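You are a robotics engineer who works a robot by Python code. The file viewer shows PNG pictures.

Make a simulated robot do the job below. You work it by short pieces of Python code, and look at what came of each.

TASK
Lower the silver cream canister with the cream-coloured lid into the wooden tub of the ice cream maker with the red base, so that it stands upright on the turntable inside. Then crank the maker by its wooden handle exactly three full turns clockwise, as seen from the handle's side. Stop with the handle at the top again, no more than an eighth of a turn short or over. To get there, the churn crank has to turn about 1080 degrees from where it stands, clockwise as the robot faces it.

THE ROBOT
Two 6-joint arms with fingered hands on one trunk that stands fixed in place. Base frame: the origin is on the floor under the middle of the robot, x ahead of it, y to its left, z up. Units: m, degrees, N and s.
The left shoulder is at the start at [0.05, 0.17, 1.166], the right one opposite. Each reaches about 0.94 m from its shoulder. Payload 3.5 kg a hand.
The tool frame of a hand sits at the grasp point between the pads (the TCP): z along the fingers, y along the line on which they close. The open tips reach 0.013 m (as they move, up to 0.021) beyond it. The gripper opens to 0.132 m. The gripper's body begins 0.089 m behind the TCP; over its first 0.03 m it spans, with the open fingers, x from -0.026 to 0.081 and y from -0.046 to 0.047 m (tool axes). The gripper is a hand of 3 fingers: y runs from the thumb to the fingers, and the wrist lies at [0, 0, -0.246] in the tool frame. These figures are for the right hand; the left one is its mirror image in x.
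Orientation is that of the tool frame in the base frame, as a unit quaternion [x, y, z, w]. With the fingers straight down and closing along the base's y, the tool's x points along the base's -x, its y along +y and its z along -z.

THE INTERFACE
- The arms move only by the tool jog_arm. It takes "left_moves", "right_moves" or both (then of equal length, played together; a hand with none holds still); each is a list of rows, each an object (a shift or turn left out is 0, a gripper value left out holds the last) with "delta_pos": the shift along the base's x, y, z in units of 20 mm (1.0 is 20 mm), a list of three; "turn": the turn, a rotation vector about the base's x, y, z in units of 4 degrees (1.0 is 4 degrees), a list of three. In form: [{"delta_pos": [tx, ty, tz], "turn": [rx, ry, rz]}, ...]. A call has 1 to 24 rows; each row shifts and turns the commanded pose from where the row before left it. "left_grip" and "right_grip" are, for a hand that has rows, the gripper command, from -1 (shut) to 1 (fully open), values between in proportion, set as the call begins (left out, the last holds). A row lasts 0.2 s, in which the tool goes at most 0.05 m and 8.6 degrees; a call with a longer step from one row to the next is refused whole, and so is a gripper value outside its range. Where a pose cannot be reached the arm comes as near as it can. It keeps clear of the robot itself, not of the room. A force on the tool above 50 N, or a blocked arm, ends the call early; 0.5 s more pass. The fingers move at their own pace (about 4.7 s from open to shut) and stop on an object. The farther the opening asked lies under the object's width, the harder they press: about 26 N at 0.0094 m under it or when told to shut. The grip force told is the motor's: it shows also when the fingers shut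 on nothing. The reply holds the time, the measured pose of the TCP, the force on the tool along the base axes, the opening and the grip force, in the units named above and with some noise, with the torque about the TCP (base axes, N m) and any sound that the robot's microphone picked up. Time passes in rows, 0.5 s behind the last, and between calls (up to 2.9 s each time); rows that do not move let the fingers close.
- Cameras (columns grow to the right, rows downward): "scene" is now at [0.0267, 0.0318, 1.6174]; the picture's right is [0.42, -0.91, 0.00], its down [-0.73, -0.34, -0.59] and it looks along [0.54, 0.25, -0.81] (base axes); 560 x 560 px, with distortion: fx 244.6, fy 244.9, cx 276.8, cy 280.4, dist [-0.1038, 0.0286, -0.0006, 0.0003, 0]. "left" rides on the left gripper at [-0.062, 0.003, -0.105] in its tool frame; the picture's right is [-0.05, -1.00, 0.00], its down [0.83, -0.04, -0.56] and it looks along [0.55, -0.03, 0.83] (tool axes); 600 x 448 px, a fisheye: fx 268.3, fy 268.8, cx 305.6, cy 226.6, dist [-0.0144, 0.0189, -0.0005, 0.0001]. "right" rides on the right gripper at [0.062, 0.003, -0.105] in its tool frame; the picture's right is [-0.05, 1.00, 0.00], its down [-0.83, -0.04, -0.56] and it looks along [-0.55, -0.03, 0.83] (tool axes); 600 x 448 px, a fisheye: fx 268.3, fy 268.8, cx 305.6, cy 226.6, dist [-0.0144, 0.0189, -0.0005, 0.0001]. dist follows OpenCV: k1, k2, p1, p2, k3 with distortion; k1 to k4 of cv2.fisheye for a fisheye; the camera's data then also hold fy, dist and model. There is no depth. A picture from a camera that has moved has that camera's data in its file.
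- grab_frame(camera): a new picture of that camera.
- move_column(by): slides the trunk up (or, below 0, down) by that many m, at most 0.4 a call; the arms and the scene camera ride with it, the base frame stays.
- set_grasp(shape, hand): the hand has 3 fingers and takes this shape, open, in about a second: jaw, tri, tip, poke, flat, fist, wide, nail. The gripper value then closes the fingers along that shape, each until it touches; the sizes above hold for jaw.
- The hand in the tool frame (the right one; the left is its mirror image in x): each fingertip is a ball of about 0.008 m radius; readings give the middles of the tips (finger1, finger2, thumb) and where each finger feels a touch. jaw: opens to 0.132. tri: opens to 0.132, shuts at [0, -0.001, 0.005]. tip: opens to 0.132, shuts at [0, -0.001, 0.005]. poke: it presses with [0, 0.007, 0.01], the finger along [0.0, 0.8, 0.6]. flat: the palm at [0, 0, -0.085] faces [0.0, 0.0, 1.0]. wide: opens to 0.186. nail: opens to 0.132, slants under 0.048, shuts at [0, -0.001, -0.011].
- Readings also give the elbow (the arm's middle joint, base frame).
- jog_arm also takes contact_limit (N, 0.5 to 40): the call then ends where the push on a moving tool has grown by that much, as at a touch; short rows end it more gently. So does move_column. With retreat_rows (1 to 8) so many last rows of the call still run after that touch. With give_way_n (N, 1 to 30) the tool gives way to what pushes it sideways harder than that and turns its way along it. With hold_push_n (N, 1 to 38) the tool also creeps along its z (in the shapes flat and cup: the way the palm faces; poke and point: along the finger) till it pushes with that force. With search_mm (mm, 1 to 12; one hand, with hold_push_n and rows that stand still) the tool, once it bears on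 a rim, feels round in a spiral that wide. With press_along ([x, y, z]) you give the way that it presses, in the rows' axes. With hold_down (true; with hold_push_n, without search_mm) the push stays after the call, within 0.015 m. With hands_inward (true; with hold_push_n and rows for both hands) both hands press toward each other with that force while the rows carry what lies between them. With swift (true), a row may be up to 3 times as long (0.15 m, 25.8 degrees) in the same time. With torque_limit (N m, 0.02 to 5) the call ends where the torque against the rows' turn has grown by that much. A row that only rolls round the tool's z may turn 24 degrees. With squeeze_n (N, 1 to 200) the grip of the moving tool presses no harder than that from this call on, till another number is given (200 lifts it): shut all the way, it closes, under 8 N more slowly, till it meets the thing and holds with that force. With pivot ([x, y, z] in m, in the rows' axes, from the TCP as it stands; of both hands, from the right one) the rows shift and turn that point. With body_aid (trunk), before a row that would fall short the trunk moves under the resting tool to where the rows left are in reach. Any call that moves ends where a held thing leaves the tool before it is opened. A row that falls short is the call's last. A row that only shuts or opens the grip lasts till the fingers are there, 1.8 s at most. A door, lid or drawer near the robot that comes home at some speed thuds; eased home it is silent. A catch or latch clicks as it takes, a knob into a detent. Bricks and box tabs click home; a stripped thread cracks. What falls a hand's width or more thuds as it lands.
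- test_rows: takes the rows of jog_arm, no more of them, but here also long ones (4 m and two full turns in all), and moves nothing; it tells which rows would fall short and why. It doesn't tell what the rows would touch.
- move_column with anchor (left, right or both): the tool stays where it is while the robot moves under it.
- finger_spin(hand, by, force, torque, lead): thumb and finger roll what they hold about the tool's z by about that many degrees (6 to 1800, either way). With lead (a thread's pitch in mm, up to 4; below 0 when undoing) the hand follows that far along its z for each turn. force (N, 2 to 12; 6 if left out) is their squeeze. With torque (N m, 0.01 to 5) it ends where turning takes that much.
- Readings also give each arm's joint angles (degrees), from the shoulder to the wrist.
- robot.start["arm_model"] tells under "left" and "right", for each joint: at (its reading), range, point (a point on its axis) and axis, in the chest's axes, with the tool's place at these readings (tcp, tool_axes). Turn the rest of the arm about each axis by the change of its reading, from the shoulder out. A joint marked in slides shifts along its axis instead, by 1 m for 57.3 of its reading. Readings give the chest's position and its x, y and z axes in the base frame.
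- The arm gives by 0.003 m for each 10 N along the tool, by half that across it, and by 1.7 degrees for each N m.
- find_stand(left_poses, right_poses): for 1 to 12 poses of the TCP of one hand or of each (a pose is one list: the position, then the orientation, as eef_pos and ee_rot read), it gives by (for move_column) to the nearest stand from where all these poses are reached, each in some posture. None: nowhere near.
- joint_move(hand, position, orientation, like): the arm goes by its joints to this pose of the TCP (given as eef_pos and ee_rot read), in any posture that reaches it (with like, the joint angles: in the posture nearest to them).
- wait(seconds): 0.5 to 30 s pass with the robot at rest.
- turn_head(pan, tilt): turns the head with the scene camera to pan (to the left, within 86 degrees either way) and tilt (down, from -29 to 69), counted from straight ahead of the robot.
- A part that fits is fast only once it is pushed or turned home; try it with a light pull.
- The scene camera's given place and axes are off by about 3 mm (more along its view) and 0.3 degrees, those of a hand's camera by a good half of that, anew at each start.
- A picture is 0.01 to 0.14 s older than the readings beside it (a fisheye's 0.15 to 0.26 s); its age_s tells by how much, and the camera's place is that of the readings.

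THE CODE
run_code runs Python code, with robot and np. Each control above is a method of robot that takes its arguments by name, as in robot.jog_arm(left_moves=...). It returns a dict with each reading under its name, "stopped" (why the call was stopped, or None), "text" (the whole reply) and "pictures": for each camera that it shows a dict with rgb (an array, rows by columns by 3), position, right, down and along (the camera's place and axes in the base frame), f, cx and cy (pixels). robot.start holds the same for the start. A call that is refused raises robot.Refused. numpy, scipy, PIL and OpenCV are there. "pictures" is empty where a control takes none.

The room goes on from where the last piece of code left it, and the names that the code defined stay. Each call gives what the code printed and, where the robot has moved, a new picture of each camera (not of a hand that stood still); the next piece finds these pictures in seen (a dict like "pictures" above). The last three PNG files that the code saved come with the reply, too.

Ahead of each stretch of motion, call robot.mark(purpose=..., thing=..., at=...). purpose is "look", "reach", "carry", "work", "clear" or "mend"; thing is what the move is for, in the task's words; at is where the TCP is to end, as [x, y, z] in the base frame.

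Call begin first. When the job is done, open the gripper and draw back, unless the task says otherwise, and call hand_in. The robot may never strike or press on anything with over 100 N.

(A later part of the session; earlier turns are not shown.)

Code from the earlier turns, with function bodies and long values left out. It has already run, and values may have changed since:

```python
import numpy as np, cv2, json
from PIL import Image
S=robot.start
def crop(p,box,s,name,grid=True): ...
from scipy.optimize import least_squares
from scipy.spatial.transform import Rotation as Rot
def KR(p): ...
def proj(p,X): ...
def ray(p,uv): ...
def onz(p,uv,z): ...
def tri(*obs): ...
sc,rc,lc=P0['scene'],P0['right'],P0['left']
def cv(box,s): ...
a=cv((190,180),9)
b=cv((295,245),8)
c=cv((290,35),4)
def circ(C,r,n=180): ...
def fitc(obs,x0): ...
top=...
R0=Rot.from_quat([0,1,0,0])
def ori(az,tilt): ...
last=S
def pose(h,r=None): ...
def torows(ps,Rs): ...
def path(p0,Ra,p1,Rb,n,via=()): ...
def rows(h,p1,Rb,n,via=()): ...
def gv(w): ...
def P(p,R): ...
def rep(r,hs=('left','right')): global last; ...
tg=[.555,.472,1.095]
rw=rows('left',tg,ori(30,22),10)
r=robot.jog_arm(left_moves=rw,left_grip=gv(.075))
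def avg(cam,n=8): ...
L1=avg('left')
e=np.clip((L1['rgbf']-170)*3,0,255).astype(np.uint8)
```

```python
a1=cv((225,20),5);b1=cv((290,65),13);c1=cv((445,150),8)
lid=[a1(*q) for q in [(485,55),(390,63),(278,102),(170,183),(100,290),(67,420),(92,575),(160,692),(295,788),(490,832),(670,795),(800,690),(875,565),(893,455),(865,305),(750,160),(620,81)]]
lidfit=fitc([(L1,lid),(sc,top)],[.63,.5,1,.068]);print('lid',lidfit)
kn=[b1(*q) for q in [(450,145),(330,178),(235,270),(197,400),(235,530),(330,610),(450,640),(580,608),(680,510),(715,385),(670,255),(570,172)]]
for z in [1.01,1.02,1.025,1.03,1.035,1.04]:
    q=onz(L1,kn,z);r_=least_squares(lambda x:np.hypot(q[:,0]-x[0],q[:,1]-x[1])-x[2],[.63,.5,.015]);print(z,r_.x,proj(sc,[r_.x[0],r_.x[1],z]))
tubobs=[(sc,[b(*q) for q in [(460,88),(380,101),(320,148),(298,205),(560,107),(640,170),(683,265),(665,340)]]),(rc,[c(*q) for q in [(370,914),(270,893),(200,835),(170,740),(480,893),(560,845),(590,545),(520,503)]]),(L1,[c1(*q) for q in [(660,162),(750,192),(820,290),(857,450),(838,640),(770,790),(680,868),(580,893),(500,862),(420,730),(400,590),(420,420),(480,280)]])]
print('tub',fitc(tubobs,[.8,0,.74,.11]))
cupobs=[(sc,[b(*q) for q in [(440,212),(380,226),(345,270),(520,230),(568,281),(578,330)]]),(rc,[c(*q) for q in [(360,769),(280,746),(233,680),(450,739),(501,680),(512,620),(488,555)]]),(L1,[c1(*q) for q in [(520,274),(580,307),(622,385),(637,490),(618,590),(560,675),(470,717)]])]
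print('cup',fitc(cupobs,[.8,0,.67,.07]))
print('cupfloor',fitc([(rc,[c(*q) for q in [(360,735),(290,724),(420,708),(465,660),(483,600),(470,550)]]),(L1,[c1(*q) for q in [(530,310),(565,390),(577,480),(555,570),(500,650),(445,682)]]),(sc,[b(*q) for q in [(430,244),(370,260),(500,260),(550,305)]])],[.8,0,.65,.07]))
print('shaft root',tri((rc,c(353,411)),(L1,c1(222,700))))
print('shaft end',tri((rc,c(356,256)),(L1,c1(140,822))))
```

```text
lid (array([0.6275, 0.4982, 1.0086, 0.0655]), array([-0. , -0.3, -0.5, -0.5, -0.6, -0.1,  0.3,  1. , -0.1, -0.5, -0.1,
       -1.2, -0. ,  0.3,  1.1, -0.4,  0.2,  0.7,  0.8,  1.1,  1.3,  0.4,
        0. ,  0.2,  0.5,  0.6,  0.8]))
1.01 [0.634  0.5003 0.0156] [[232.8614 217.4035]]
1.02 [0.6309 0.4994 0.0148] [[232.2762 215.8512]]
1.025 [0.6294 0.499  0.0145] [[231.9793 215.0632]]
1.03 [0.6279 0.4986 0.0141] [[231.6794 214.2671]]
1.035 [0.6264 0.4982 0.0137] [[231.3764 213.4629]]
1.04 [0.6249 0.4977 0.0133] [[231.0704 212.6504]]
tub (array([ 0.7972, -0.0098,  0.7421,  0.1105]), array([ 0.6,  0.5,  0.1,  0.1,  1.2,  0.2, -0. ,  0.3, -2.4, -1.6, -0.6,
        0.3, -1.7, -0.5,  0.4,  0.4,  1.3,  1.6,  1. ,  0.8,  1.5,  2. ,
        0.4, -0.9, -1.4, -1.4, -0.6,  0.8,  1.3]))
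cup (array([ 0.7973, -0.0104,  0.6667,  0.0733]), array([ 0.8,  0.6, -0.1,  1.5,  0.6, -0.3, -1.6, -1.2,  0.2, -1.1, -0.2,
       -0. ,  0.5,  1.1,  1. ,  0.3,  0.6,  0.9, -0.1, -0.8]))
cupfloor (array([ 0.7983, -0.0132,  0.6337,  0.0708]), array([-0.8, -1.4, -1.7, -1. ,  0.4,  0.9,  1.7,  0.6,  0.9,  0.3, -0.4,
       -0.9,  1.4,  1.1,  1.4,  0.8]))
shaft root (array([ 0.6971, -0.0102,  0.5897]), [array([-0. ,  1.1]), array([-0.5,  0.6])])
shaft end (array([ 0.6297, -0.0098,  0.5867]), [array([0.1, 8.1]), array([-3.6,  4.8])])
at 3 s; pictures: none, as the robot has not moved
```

```python
def intool(p,r,h,uv,x):
    t,R=pose(h,r);o=R.inv().apply(p['position']-t);dd=R.inv().apply(ray(p,uv))
    return o+dd*((x-o[0])/dd[:,0])[:,None]
print('tip',intool(lc,S,'left',[(156,182)],-.012),intool(lc,S,'left',[(445,214)],0))
for x in [-.021,-.023,-.025]:
    print(x,'open f1',intool(lc,S,'left',[(137,189),(118,233)],x).tolist())
    print(x,'open th',intool(lc,S,'left',[(462,224),(470,271)],x+.011).tolist())
    print(x,'half f1',intool(L1,last,'left',[(169,186),(121,232)],x).tolist())
crop(lc,(80,150,240,410),3,'a.png');crop(sc,(378,235,440,285),14,'b.png')
```

```text
tip [[-0.012   0.0752  0.006 ]] [[ 0.     -0.0745  0.0085]]
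-0.021 open f1 [[-0.021000000000000005, 0.06831412391004253, -0.01987245506342701], [-0.021000000000000005, 0.05781081852423059, -0.04924201361309961]]
-0.021 open th [[-0.010000000000000002, -0.0674933697696542, -0.01712668078334774], [-0.010000000000000002, -0.05476430996923581, -0.04715016749651336]]
-0.021 half f1 [[-0.020999999999999998, 0.05067730790311866, -0.017966659958600945], [-0.020999999999999998, 0.05348303088021184, -0.04901162815135619]]
-0.023 open f1 [[-0.023, 0.06520286795282897, -0.023897817800762222], [-0.023, 0.05520452917210413, -0.05185537834323904]]
-0.023 open th [[-0.011999999999999997, -0.0647901998164354, -0.020414639688923875], [-0.011999999999999997, -0.05254513468523445, -0.049296548960524246]]
-0.023 half f1 [[-0.023, 0.04825510187149334, -0.02209974985847718], [-0.023, 0.050925544400051176, -0.05164785707950791]]
-0.025 open f1 [[-0.025, 0.06209161199561538, -0.027923180538097475], [-0.025, 0.05259823981997766, -0.05446874307337848]]
-0.025 open th [[-0.013999999999999999, -0.06208702986321661, -0.023702598594499996], [-0.013999999999999999, -0.050325959401233085, -0.05144293042453515]]
-0.025 half f1 [[-0.025, 0.04583289583986802, -0.026232839758353402], [-0.025, 0.04836805791989051, -0.05428408600765964]]
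at 3 s; pictures: a.png, b.png
```

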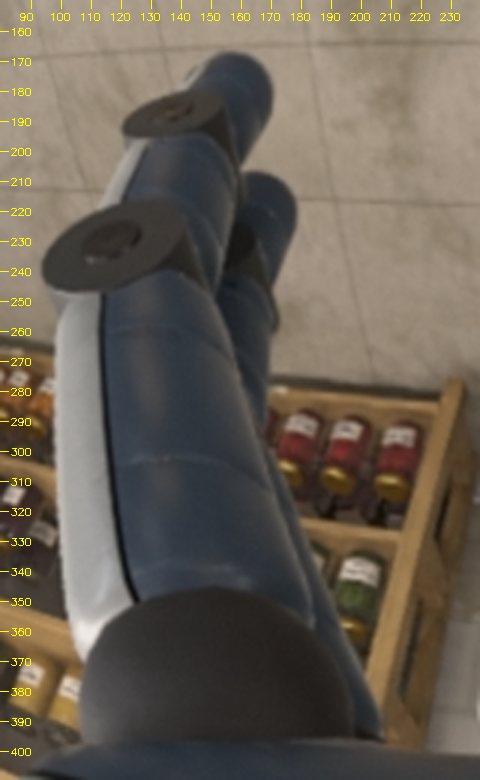

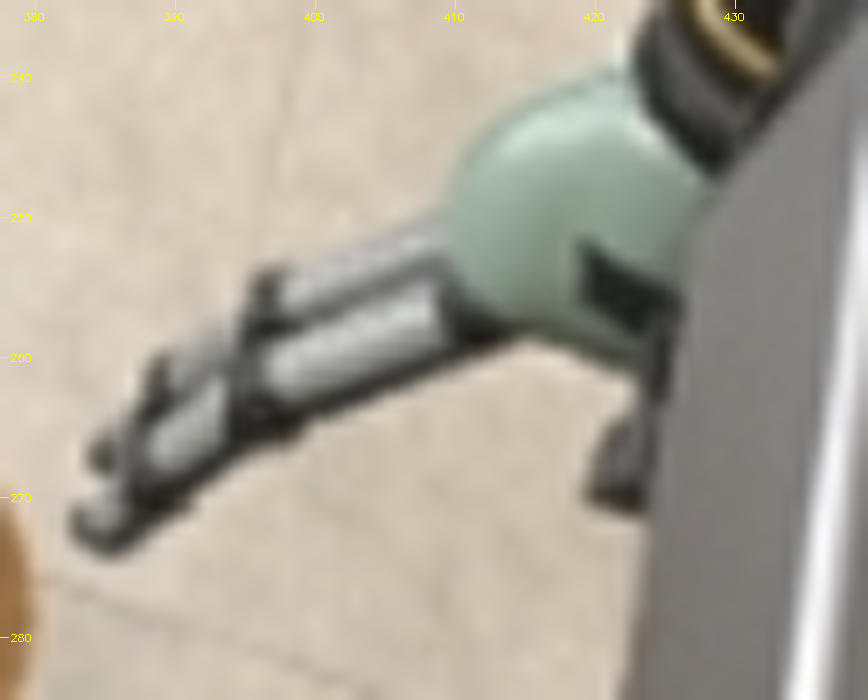

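```python
Rg=ori(30,20)
kn_xy=np.array([.6275,.4984])
tg=np.r_[kn_xy,1.038]-Rg.apply([0,0,.0045])
robot.mark(purpose='reach',thing='silver cream canister',at=(tg-[0,0,.014]).tolist())
r=robot.jog_arm(left_moves=rows('left',tg,Rg,7,via=[tg+[-.015,-.008,.04]]),left_grip=gv(.048));rep(r,['left'])
L2=avg('left')
crop(L2,(170,60,450,340),3,'a.png')
```

```text
t 4.9 stopped None []
left [0.6242, 0.498, 1.0439] [-0.256, 0.951, 0.044, 0.165] F [-0.7, 0.9, 0.0] T [-0.01, -0.01, 0.0] w 0.0476 g 0.0 q [29.5, 100.8, 0.0, 9.6, -0.2, -81.1, 90.5]
at 5 s; pictures: scene, left, a.png
```

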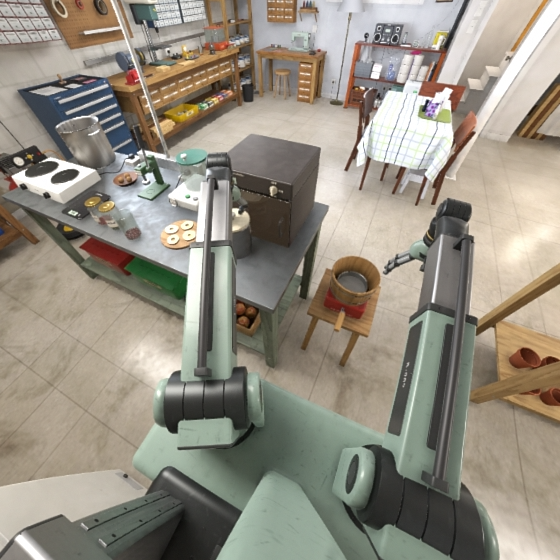

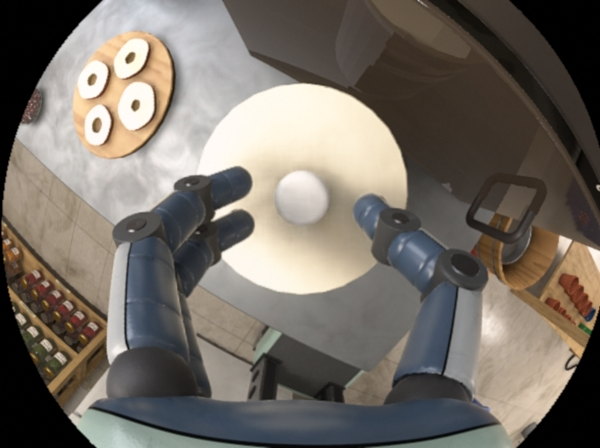

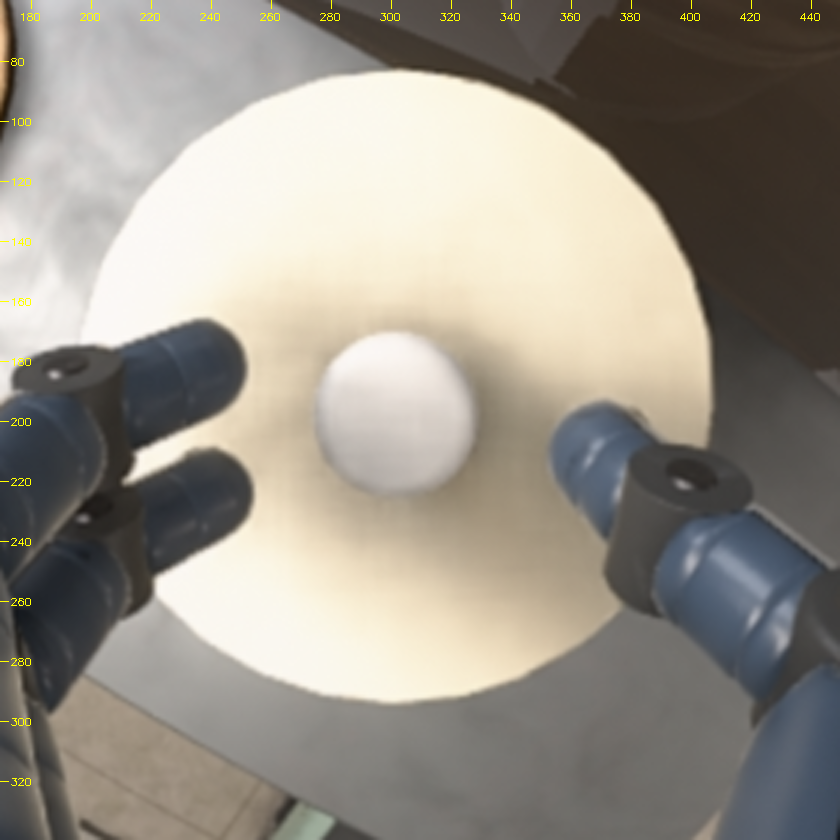

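```python
a2=cv((170,60),3)
lid2=[a2(*q) for q in [(400,69),(325,78),(252,103),(190,146),(115,235),(88,320),(160,602),(205,641),(325,695),(400,703),(470,693),(590,635),(712,420),(711,350),(690,265),(655,200),(550,107),(480,79)]]
kn2=[a2(*q) for q in [(396,330),(340,353),(315,412),(338,471),(396,496),(452,471),(477,412),(453,355)]]
print(L2['position'])
print('lid',fitc([(L1,lid),(L2,lid2)],[.63,.5,1,.068]))
print('knob',fitc([(L1,kn),(L2,kn2)],[.63,.5,1.03,.014]))
print('knob',tri((L1,b1(456,392)),(L2,a2(396,413))))
t,R=pose('left');tips=t+R.apply(last['left_fingertips']);print(tips,(proj(L2,tips)+.5-[170,60])*3)
s2=avg('scene');crop(s2,(210,185,270,265),12,'a.png')
```

```text
[0.6438 0.5108 1.1622]
lid (array([0.6284, 0.4996, 1.0031, 0.0669]), array([ 0.4, -0.2, -0.7, -1.1, -1.5, -1.1, -0.6,  0.4, -0.3,  0. ,  1. ,
        0.4,  1.7,  2.1,  2.8,  0.9,  1. ,  0.1,  0. ,  0.7,  0.3,  1.2,
       -0.3,  1.3,  0.8,  0.1, -0.1, -0.8, -1.5, -1.6, -1.9, -1.4, -0.7,
       -0.1,  0.2]))
knob (array([0.6286, 0.4998, 1.0265, 0.0142]), array([ 0.5, -0.8, -1.9, -1.5, -0.3,  0.3,  0.8,  0.9,  0.9,  1.5,  1.6,
        1.2,  0.5,  0.9,  0.7,  0.6,  0.1, -1.7, -2. , -1.2]))
knob (array([0.6287, 0.4997, 1.0257]), [array([-1.3, -0.3]), array([1.7, 0.3])])
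[[0.6189 0.5324 1.0433]
 [0.5998 0.5207 1.0352]
 [0.6413 0.47   1.0401]] [[185.1172 370.4264]
 [200.895  501.0401]
 [602.8603 462.263 ]]
at 5 s; pictures: a.png
```

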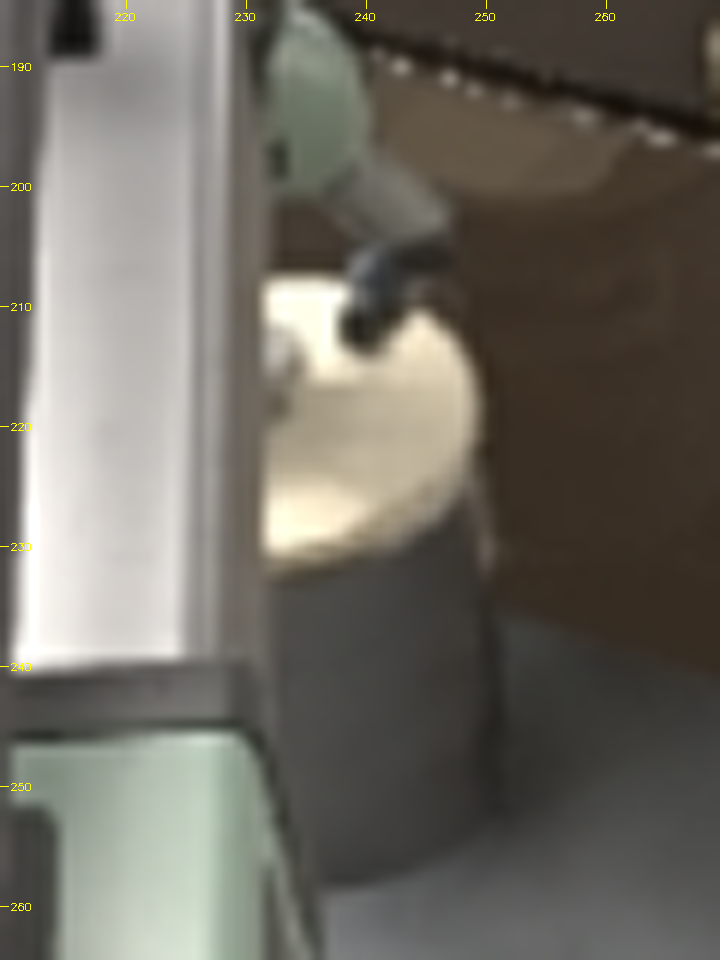

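```python
tg=np.array([.6282,.4993,1.0215])-Rg.apply([0,0,.0045])
robot.mark(purpose='reach',thing='silver cream canister',at=tg.tolist())
cmdL=np.r_[kn_xy,1.038]-Rg.apply([0,0,.0045])
r=robot.jog_arm(left_moves=rows('left',tg,None,4),contact_limit=3);rep(r,['left'])
t,R=pose('left');print(tg,t+R.apply(last['left_fingertips']))
if r['stopped'] is None and np.linalg.norm(t-tg)<.0025:
    r=robot.jog_arm(left_moves=[{}]*6,left_grip=-1);rep(r,['left']);print(r['text'])
```

```text
t 6.5 stopped stopped in row 4 (left hand): the force on the tool changed by as much as was asked; the commanded pose now lies on the row's line, as far along as the tool got []
left [0.6264, 0.4976, 1.0294] [-0.255, 0.952, 0.046, 0.165] F [-0.6, -0.2, 1.1] T [0.01, 0.01, -0.04] w 0.0477 g 0.1 q [29.4, 99.4, 0.0, 9.6, -0.3, -79.7, 90.6]
[0.6269 0.4985 1.0257] [[0.6211 0.532  1.0289]
 [0.6021 0.5204 1.0208]
 [0.6434 0.4696 1.0255]]
at 6 s; pictures: scene, left
```

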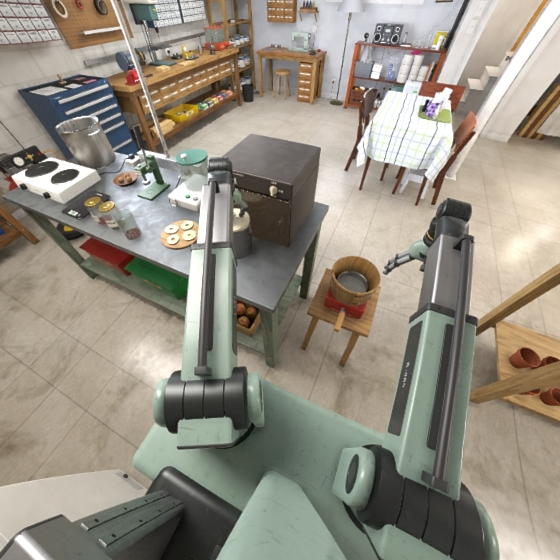

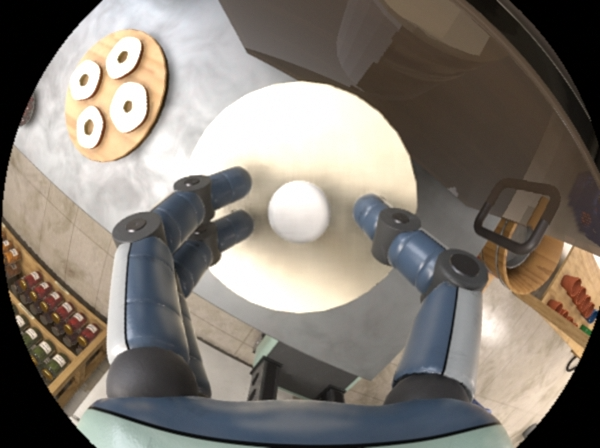

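```python
print(r['text'])
L3=avg('left')
crop(L3,(170,60,450,340),3,'a.png');crop(L3,(255,165,345,255),10,'b.png')
def edgefit(p,cen,r0,dr,ch=None,angs=None):
    from scipy.ndimage import map_coordinates,gaussian_filter1d
    g=p['rgbf'].mean(2) if ch is None else p['rgbf']@np.array(ch)
    out=[]
    for an in (angs if angs is not None else np.arange(0,360,10)):
        rr=np.arange(r0-dr,r0+dr,.1);u=np.array([np.cos(np.radians(an)),np.sin(np.radians(an))])
        v=map_coordinates(g,[cen[1]+rr*u[1],cen[0]+rr*u[0]],order=1)
        gd=gaussian_filter1d(v,8,order=1);out.append(np.array(cen)+rr[np.argmin(gd)]*u)
    return np.array(out)
k1=edgefit(L1,b1(456,392),19.5,4,[-1,0,1]);k2=edgefit(L2,a2(396,413),27,4,[-1,0,1]);k3=edgefit(L3,(299,211),30,5,[-1,0,1])
print(fitc([(L1,k1),(L2,k2),(L3,k3)],[.63,.5,1.03,.014])[0])
for p,k in [(L1,k1),(L2,k2),(L3,k3)]:
    dd=ray(p,k);m_=dd.mean(0);m_/=np.linalg.norm(m_);an=np.arccos(dd@m_)
    print(p['position'],m_,an.mean(),an[[0,18]].mean(),an[[9,27]].mean(),[(z,np.round(np.sin(an.mean())*(z-p['position'][2])/m_[2],5)) for z in (1.024,1.028,1.032)])
```

```text
time: 6.5
left_eef_pos: [0.6264, 0.4976, 1.0294]
left_ee_rot: [-0.255, 0.952, 0.046, 0.165]
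left_contact_force: [-0.6, -0.2, 1.1]
left_wrist_torque: [0.01, 0.01, -0.04]
left_gripper_width: 0.0477
left_grip_force: 0.1
left_shape: jaw
left_fingertips: [[-0.0117, 0.0324, 0.0048], [0.012, 0.0319, 0.0049], [0.0006, -0.0328, 0.0038]]
left_touch: [-, [0.0157, 0.0316, 0.0144], -]
left_joint angles: [29.4, 99.4, 0.0, 9.6, -0.3, -79.7, 90.6]
left_elbow: [0.4698, 0.4083, 1.2464]
right_eef_pos: [0.6129, -0.1571, 1.0232]
right_ee_rot: [0.0, 1.0, -0.001, 0.0]
right_contact_force: [-0.1, -0.1, 0.2]
right_wrist_torque: [-0.02, 0.01, -0.02]
right_gripper_width: 0.132
right_grip_force: 0.0
right_shape: jaw
right_fingertips: [[0.012, 0.0739, 0.0048], [-0.0116, 0.0743, 0.0055], [-0.0003, -0.0748, 0.0041]]
right_joint angles: [-1.4, 100.6, 0.0, 8.7, 0.0, -100.6, -88.6]
right_elbow: [0.5114, -0.161, 1.2526]
left joints allow a turn about the tool's z of: [260.0, -80.0]
trunk travel left (down, up): [-0.651, 0.059]
chest position: [-0.0003, -0.0001, 1.1648]
chest axes: [[1.0, 0.0, -0.0002], [0.0, 1.0, -0.0003], [0.0002, 0.0003, 1.0]]
head pan, tilt: [24.9, 53.6]
stopped in row 4 (left hand): the force on the tool changed by as much as was asked; the commanded pose now lies on the row's line, as far along as the tool got
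[0.6276 0.4996 1.0306 0.0139]
[0.5724 0.4832 1.2139] [ 0.2874  0.0796 -0.9545] 0.06962552566690833 0.07138736626996098 0.0674165855780543 [(1.024, np.float64(0.01384)), (1.028, np.float64(0.01355)), (1.032, np.float64(0.01326))]
[0.6438 0.5108 1.1622] [-0.1134 -0.0753 -0.9907] 0.10248595593517897 0.10215124582029103 0.10236620609353489 [(1.024, np.float64(0.01427)), (1.028, np.float64(0.01386)), (1.032, np.float64(0.01345))]
[0.6466 0.511  1.1479] [-0.1617 -0.0958 -0.9822] 0.1167450347472167 0.11794840135065182 0.11647332193385981 [(1.024, np.float64(0.01469)), (1.028, np.float64(0.01422)), (1.032, np.float64(0.01375))]
at 6 s; pictures: a.png, b.png
```

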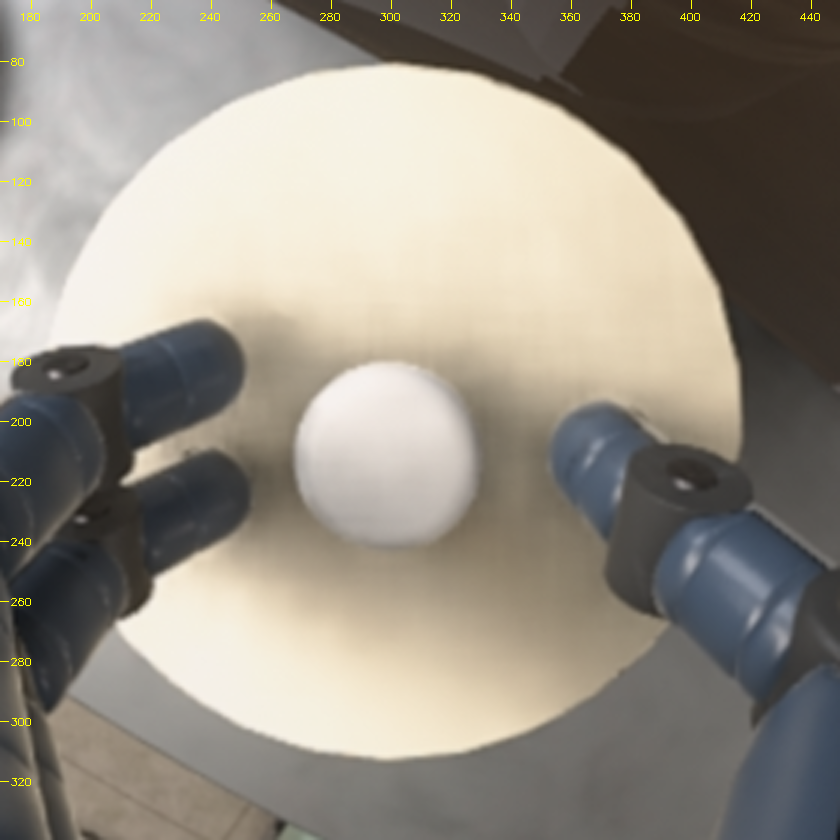

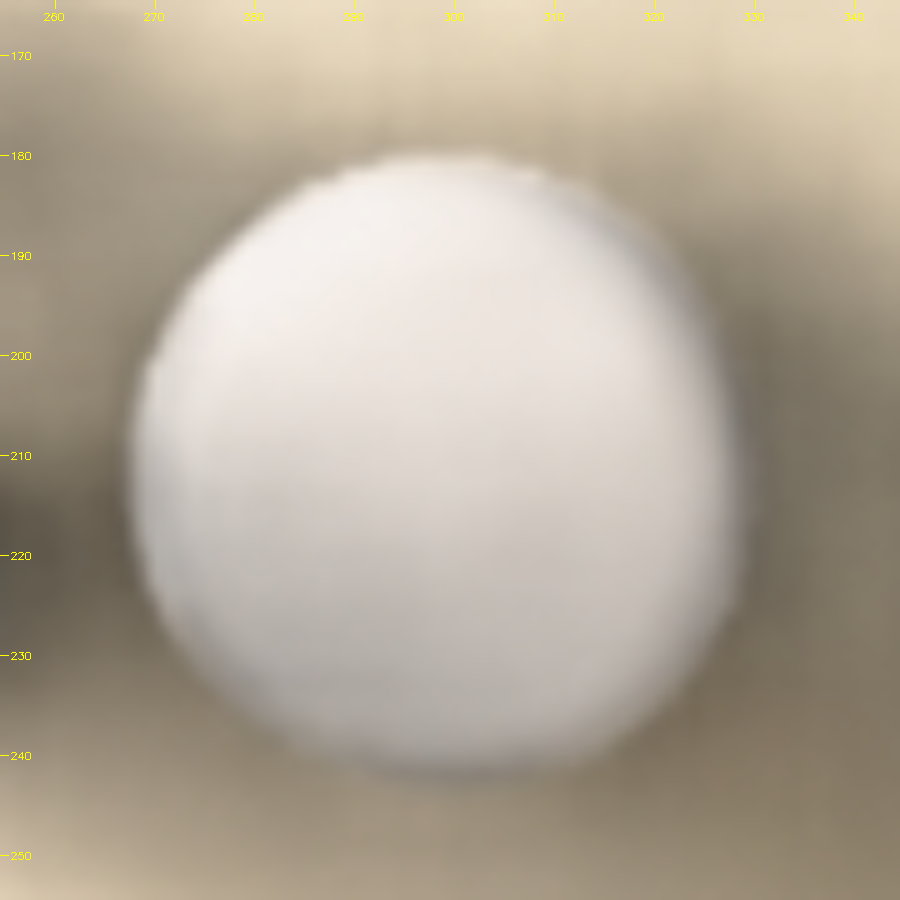

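```python
r=robot.jog_arm(left_moves=[dict(delta_pos=[0,.02,.04])]+[{}]*6,left_grip=-1);rep(r,['left']);print(r['left_fingertips'],r.get('left_touch'))
t,R=pose('left');print(t+R.apply(last['left_fingertips']))
L4=avg('left');crop(L4,(170,60,450,340),3,'a.png')
```

```text
t 10.2 stopped None []
left [0.6264, 0.4977, 1.0294] [-0.255, 0.952, 0.045, 0.166] F [0.6, -1.2, -3.2] T [-0.02, -0.05, 0.0] w 0.0179 g 17.8 q [29.5, 99.4, 0.0, 9.6, -0.2, -79.6, 90.6]
[[-0.0121, 0.0168, 0.004], [0.0115, 0.0123, 0.0044], [0.0001, -0.0176, 0.0037]] [[-0.0085, 0.0123, 0.0036], [0.0077, 0.0102, 0.0], [-0.0013, -0.0114, 0.0025]]
[[0.629  0.5186 1.0298]
 [0.6122 0.5037 1.0214]
 [0.6362 0.483  1.0259]]
at 10 s; pictures: scene, left, a.png
```

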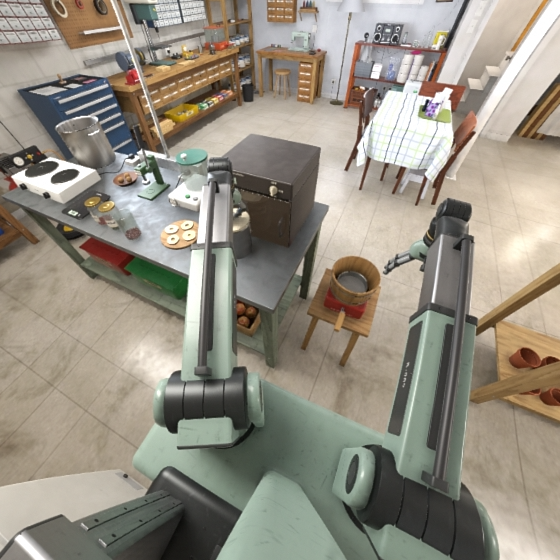

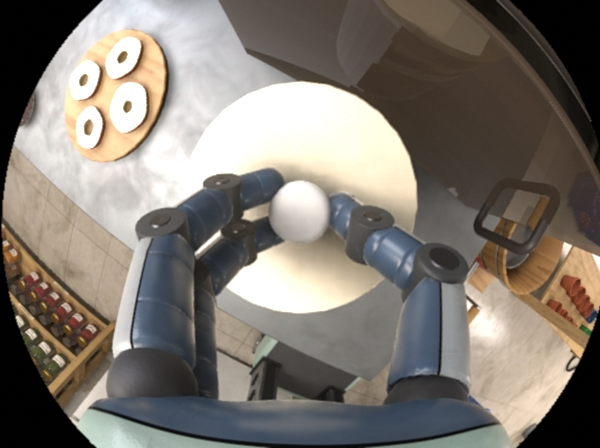

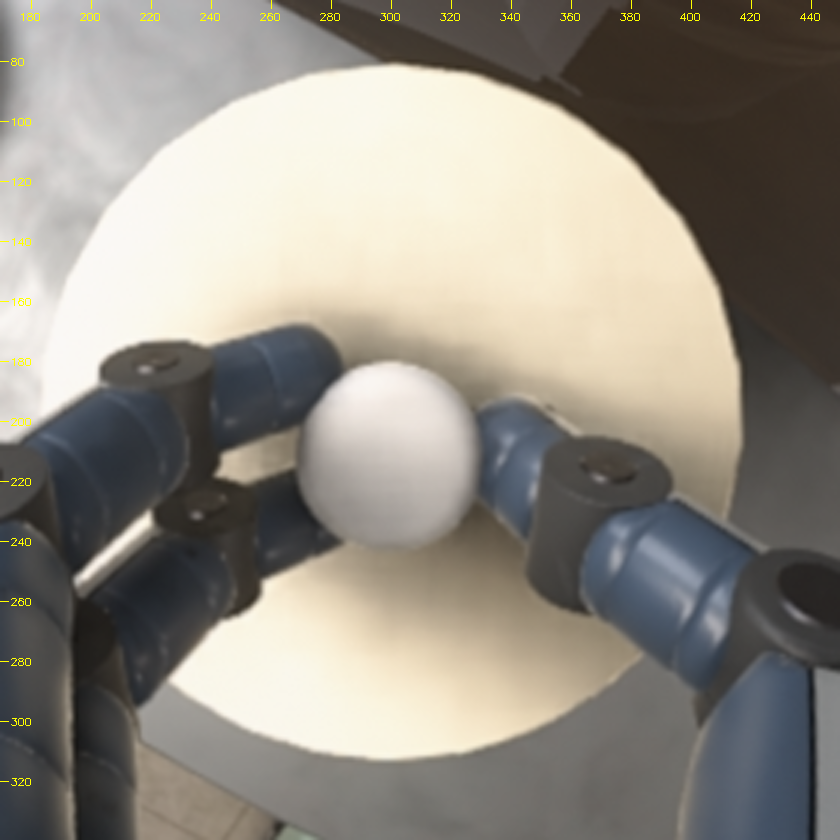

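```python
robot.mark(purpose='carry',thing='silver cream canister',at=[.796,-.011,.82])
t,R=pose('left')
r=robot.jog_arm(left_moves=rows('left',t+[0,0,.032],None,5));rep(r,['left']);print(r['left_fingertips'],r.get('left_touch'))
L5=avg('left');crop(L5,(170,60,450,340),3,'a.png')
s5=avg('scene');crop(s5,(210,185,270,265),12,'b.png')
```

```text
t 12.0 stopped None []
left [0.627, 0.497, 1.0618] [-0.255, 0.952, 0.045, 0.165] F [-0.1, -0.2, -14.7] T [0.01, -0.03, -0.02] w 0.0173 g 25.9 q [29.4, 102.6, 0.0, 9.9, -0.2, -82.9, 90.7]
[[-0.0112, 0.0167, 0.0048], [0.0115, 0.0123, 0.0044], [0.0002, -0.0169, 0.0031]] [[-0.008, 0.0123, 0.0048], [0.0084, 0.0108, 0.0006], [-0.0006, -0.0129, 0.0015]]
at 12 s; pictures: scene, left, a.png, b.png
```

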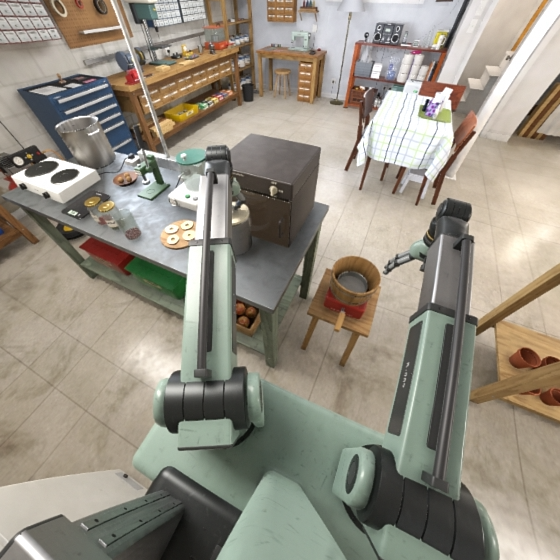

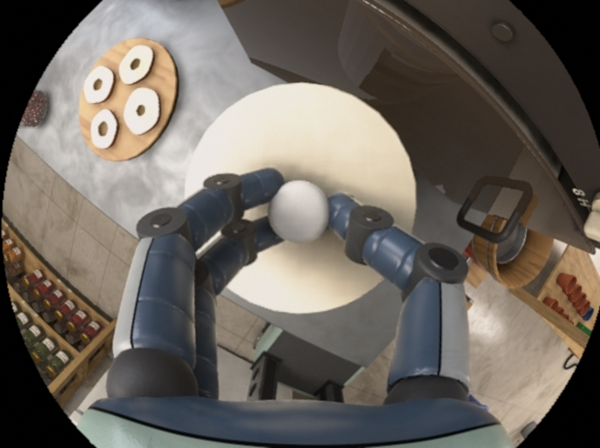

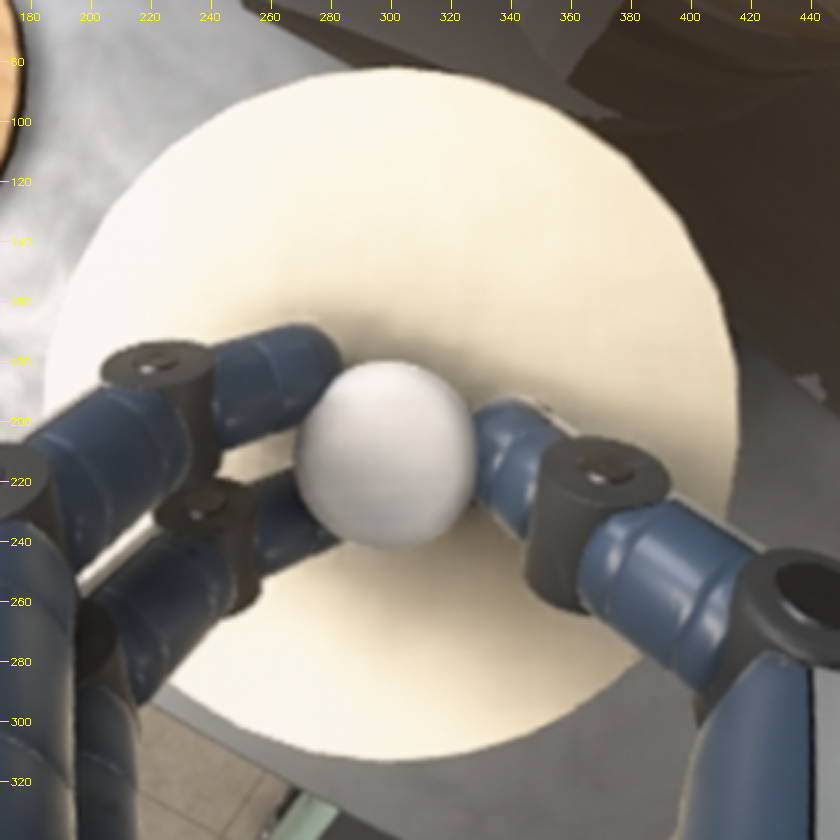

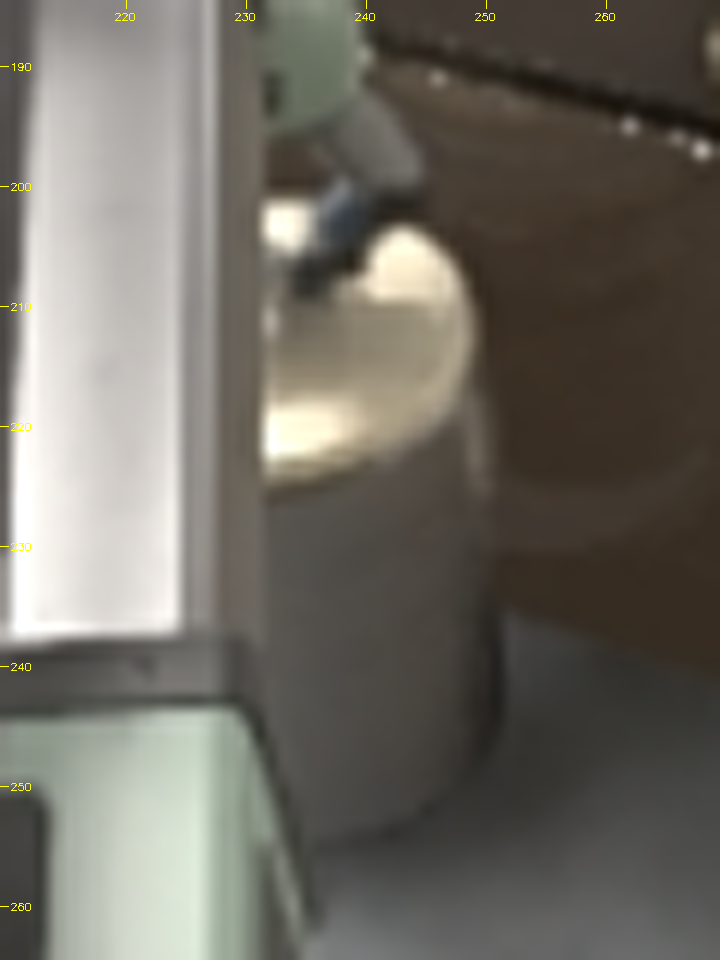

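```python
print('dehyd handle top outer',tri((sc,a(808,378)),(L5,(521,233))),'bottom',tri((sc,a(815,505)),(L5,(464,222))))
t,R=pose('left')
from math import comb
def spath(C,n,ease=.85):
    C=[np.array(q,float) for q in C];k=len(C)-1
    u=np.linspace(0,1,400);B=sum(comb(k,j)*(u**j*(1-u)**(k-j))[:,None]*C[j] for j in range(k+1))
    L=np.r_[0,np.cumsum(np.linalg.norm(np.diff(B,axis=0),axis=1))];tt=np.linspace(0,1,n+1);s=(1-ease)*tt+ease*(3*tt**2-2*tt**3)
    return np.c_[tuple(np.interp(s*L[-1],L,B[:,i]) for i in range(3))],s
ps,s=spath([t,[.53,.36,1.07],[.52,.10,1.09],[.74,.0,1.04],[.794,-.0115,.965]],24)
az=np.degrees(np.arctan2(ps[:,1]-.17,ps[:,0]-.05))
Rs=[Rot.from_euler('z',-43.5*u,degrees=True)*R for u in s]
print(np.c_[ps,az,30-43.5*s])
rw=torows(ps,Rs);print(robot.test_rows(left_moves=rw)['text'])
```

```text
dehyd handle top outer (array([0.7015, 0.329 , 1.0072]), [array([ 1.3, -1.9]), array([-8.9,  2.6])]) bottom (array([0.695 , 0.3276, 0.9303]), [array([-0.,  0.]), array([ 0.1, -0. ])])
[[  0.627    0.497    1.0618  29.5413  30.    ]
 [  0.6232   0.4914   1.0621  29.2831  29.5409]
 [  0.6167   0.4813   1.0628  28.7823  28.7287]
 [  0.6084   0.4668   1.0636  27.9909  27.5956]
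 [  0.5991   0.4479   1.0648  26.8478  26.1736]
 [  0.5897   0.425    1.0661  25.2871  24.4948]
 [  0.5812   0.3982   1.0674  23.2484  22.5914]
 [  0.5743   0.368    1.0687  20.6894  20.4954]
 [  0.5698   0.3349   1.0697  17.6041  18.2389]
 [  0.5685   0.2997   1.0702  14.0438  15.854 ]
 [  0.5709   0.2631   1.0699  10.1326  13.3728]
 [  0.5774   0.226    1.0687   6.0659  10.8275]
 [  0.5881   0.1896   1.0663   2.0812   8.25  ]
 [  0.6029   0.1546   1.0625  -1.5935   5.6725]
 [  0.6212   0.1221   1.0573  -4.7892   3.1272]
 [  0.6422   0.0929   1.0506  -7.4209   0.646 ]
 [  0.6651   0.0673   1.0426  -9.4825  -1.7389]
 [  0.6887   0.0456   1.0333 -11.0231  -3.9954]
 [  0.712    0.0279   1.023  -12.1192  -6.0914]
 [  0.7338   0.0139   1.012  -12.8559  -7.9948]
 [  0.7533   0.0036   1.0006 -13.3143  -9.6736]
 [  0.7695  -0.0036   0.9893 -13.5675 -11.0956]
 [  0.7817  -0.0081   0.9788 -13.6805 -12.2287]
 [  0.7899  -0.0105   0.9703 -13.7114 -13.0409]
 [  0.794   -0.0115   0.965  -13.7096 -13.5   ]]
every row is in reach
left fingertips at the last pose, as now bent (base frame): [[0.811, 0.002, 0.965], [0.788, 0.003, 0.956], [0.791, -0.028, 0.962]]
at 12 s; pictures: scene
```

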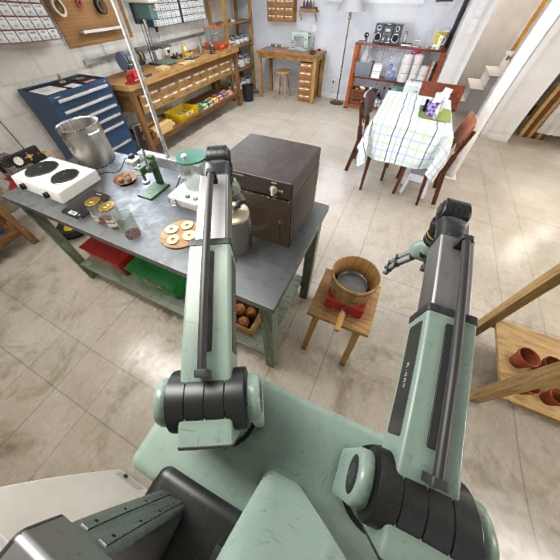

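```python
robot.mark(purpose='carry',thing='silver cream canister',at=[.795,-.011,.82])
r=robot.jog_arm(left_moves=rw);rep(r);print(r['left_fingertips'],r.get('left_touch'))
L6=avg('left');s6=avg('scene');R6=avg('right')
Image.fromarray(cv2.resize(R6['rgb'],None,fx=2,fy=2,interpolation=cv2.INTER_CUBIC)).save('a.png')
crop(s6,(295,190,415,340),7,'b.png')
```

```text
t 17.8 stopped None []
left [0.7956, -0.0116, 0.9637] [0.115, 0.978, -0.021, 0.171] F [0.1, -0.1, -14.6] T [-0.04, -0.03, 0.03] w 0.0174 g 26.1 q [-13.7, 92.7, 0.0, 15.1, 0.1, -72.8, 90.3]
right [0.6143, -0.1564, 1.0226] [0.0, 1.0, 0.0, -0.001] F [0.2, 0.6, 1.0] T [-0.01, 0.03, 0.01] w 0.132 g 0.0 q [-1.4, 100.6, 0.0, 8.7, 0.0, -100.6, -88.6]
[[-0.0112, 0.0167, 0.0048], [0.0115, 0.0123, 0.0044], [0.0002, -0.0169, 0.0031]] [[-0.0085, 0.0123, 0.0051], [0.0083, 0.011, 0.0017], [0.0001, -0.0114, 0.0019]]
at 18 s; pictures: scene, left, a.png, b.png
```

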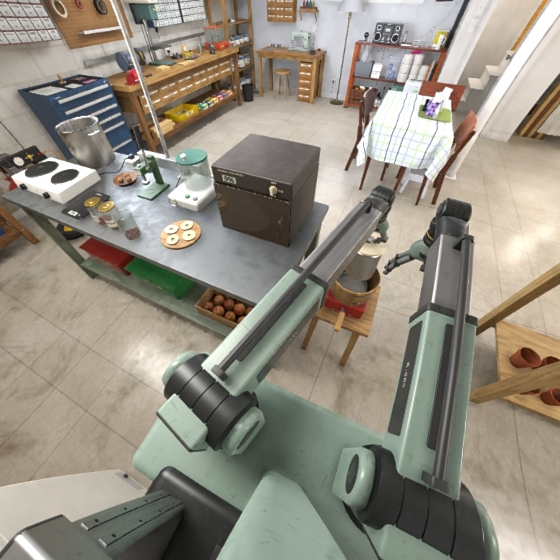

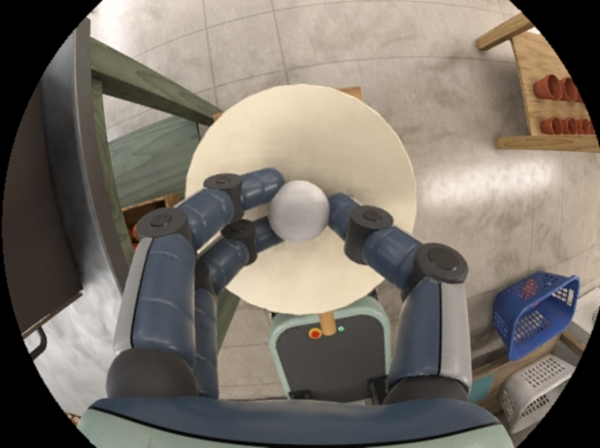

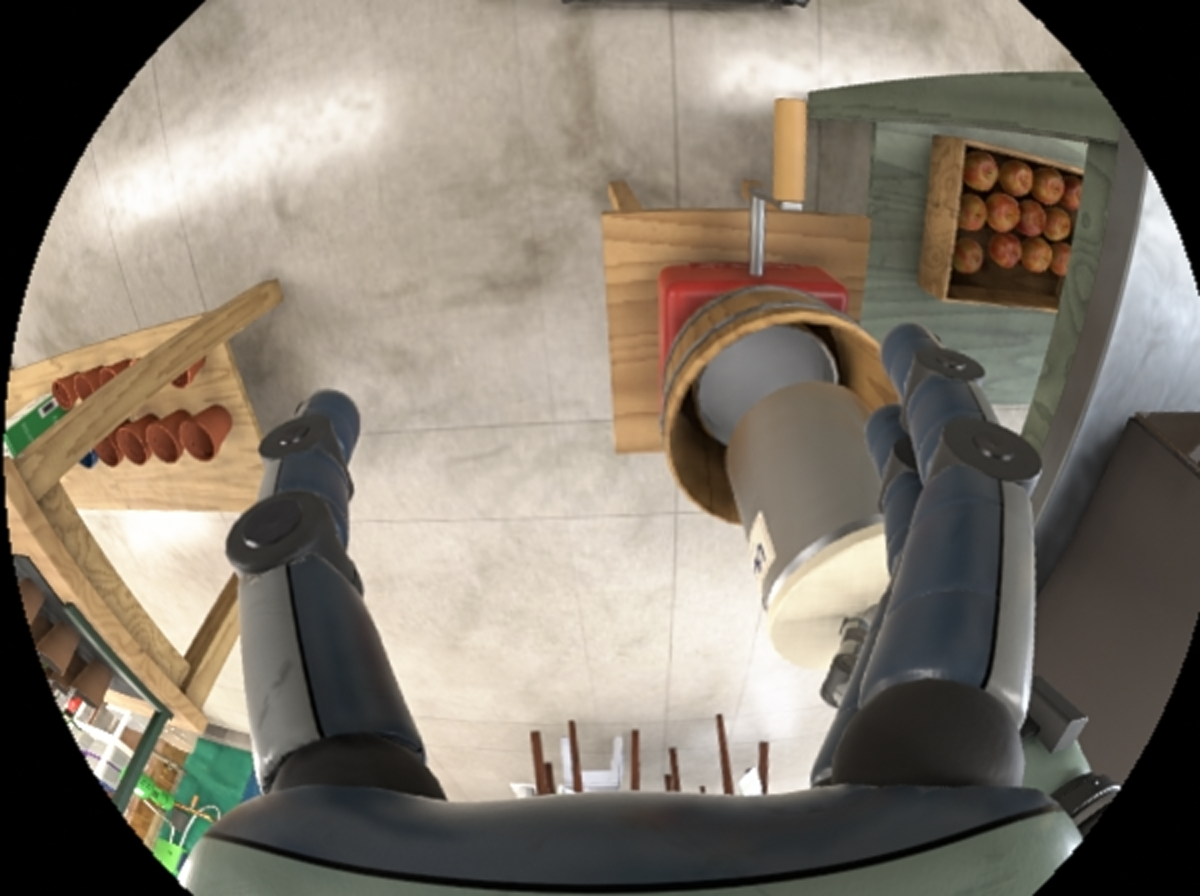

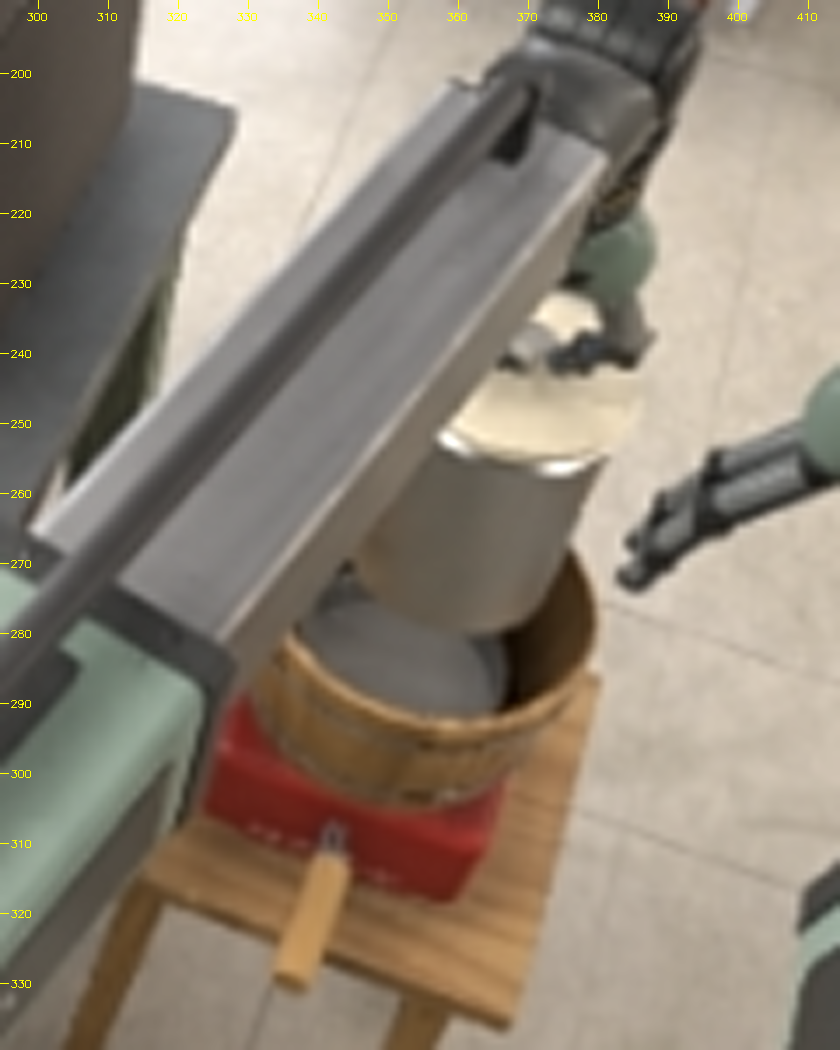

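```python
def over(p,box,s,name,curves):
    crop(p,box,s,name);im=np.array(Image.open(name))
    for X,col in curves:
        for u in (proj(p,X)+.5-box[:2])*s: cv2.circle(im,(int(u[0]),int(u[1])),1,col,-1)
    Image.fromarray(im).save(name)
t,R=pose('left')
off=Rot.from_euler('z',-43.5,degrees=True).apply([.628-.6264,.4994-.4977,0]);cc=t+off;print(cc)
cur=[(circ(cc-[0,0,.181],.0635,90),(0,255,0)),(circ(cc-[0,0,.024],.0665,90),(0,255,0)),(circ([.7973,-.0104,.6667],.0733,90),(255,0,0)),(circ([.7972,-.0098,.742],.1105,90),(0,0,255))]
over(R6,(320,130,470,350),5,'a.png',cur);over(s6,(320,225,400,310),11,'b.png',cur)
crop(L6,(290,290,370,350),10,'c.png')
print(onz(L6,[(360.5,87)],.54),onz(L6,[(329,335)],.70))
```

```text
[ 0.7979 -0.0115  0.9637]
[[ 0.9529 -0.1668  0.54  ]] [[ 0.523  -0.0085  0.7   ]]
at 18 s; pictures: a.png, b.png, c.png
```

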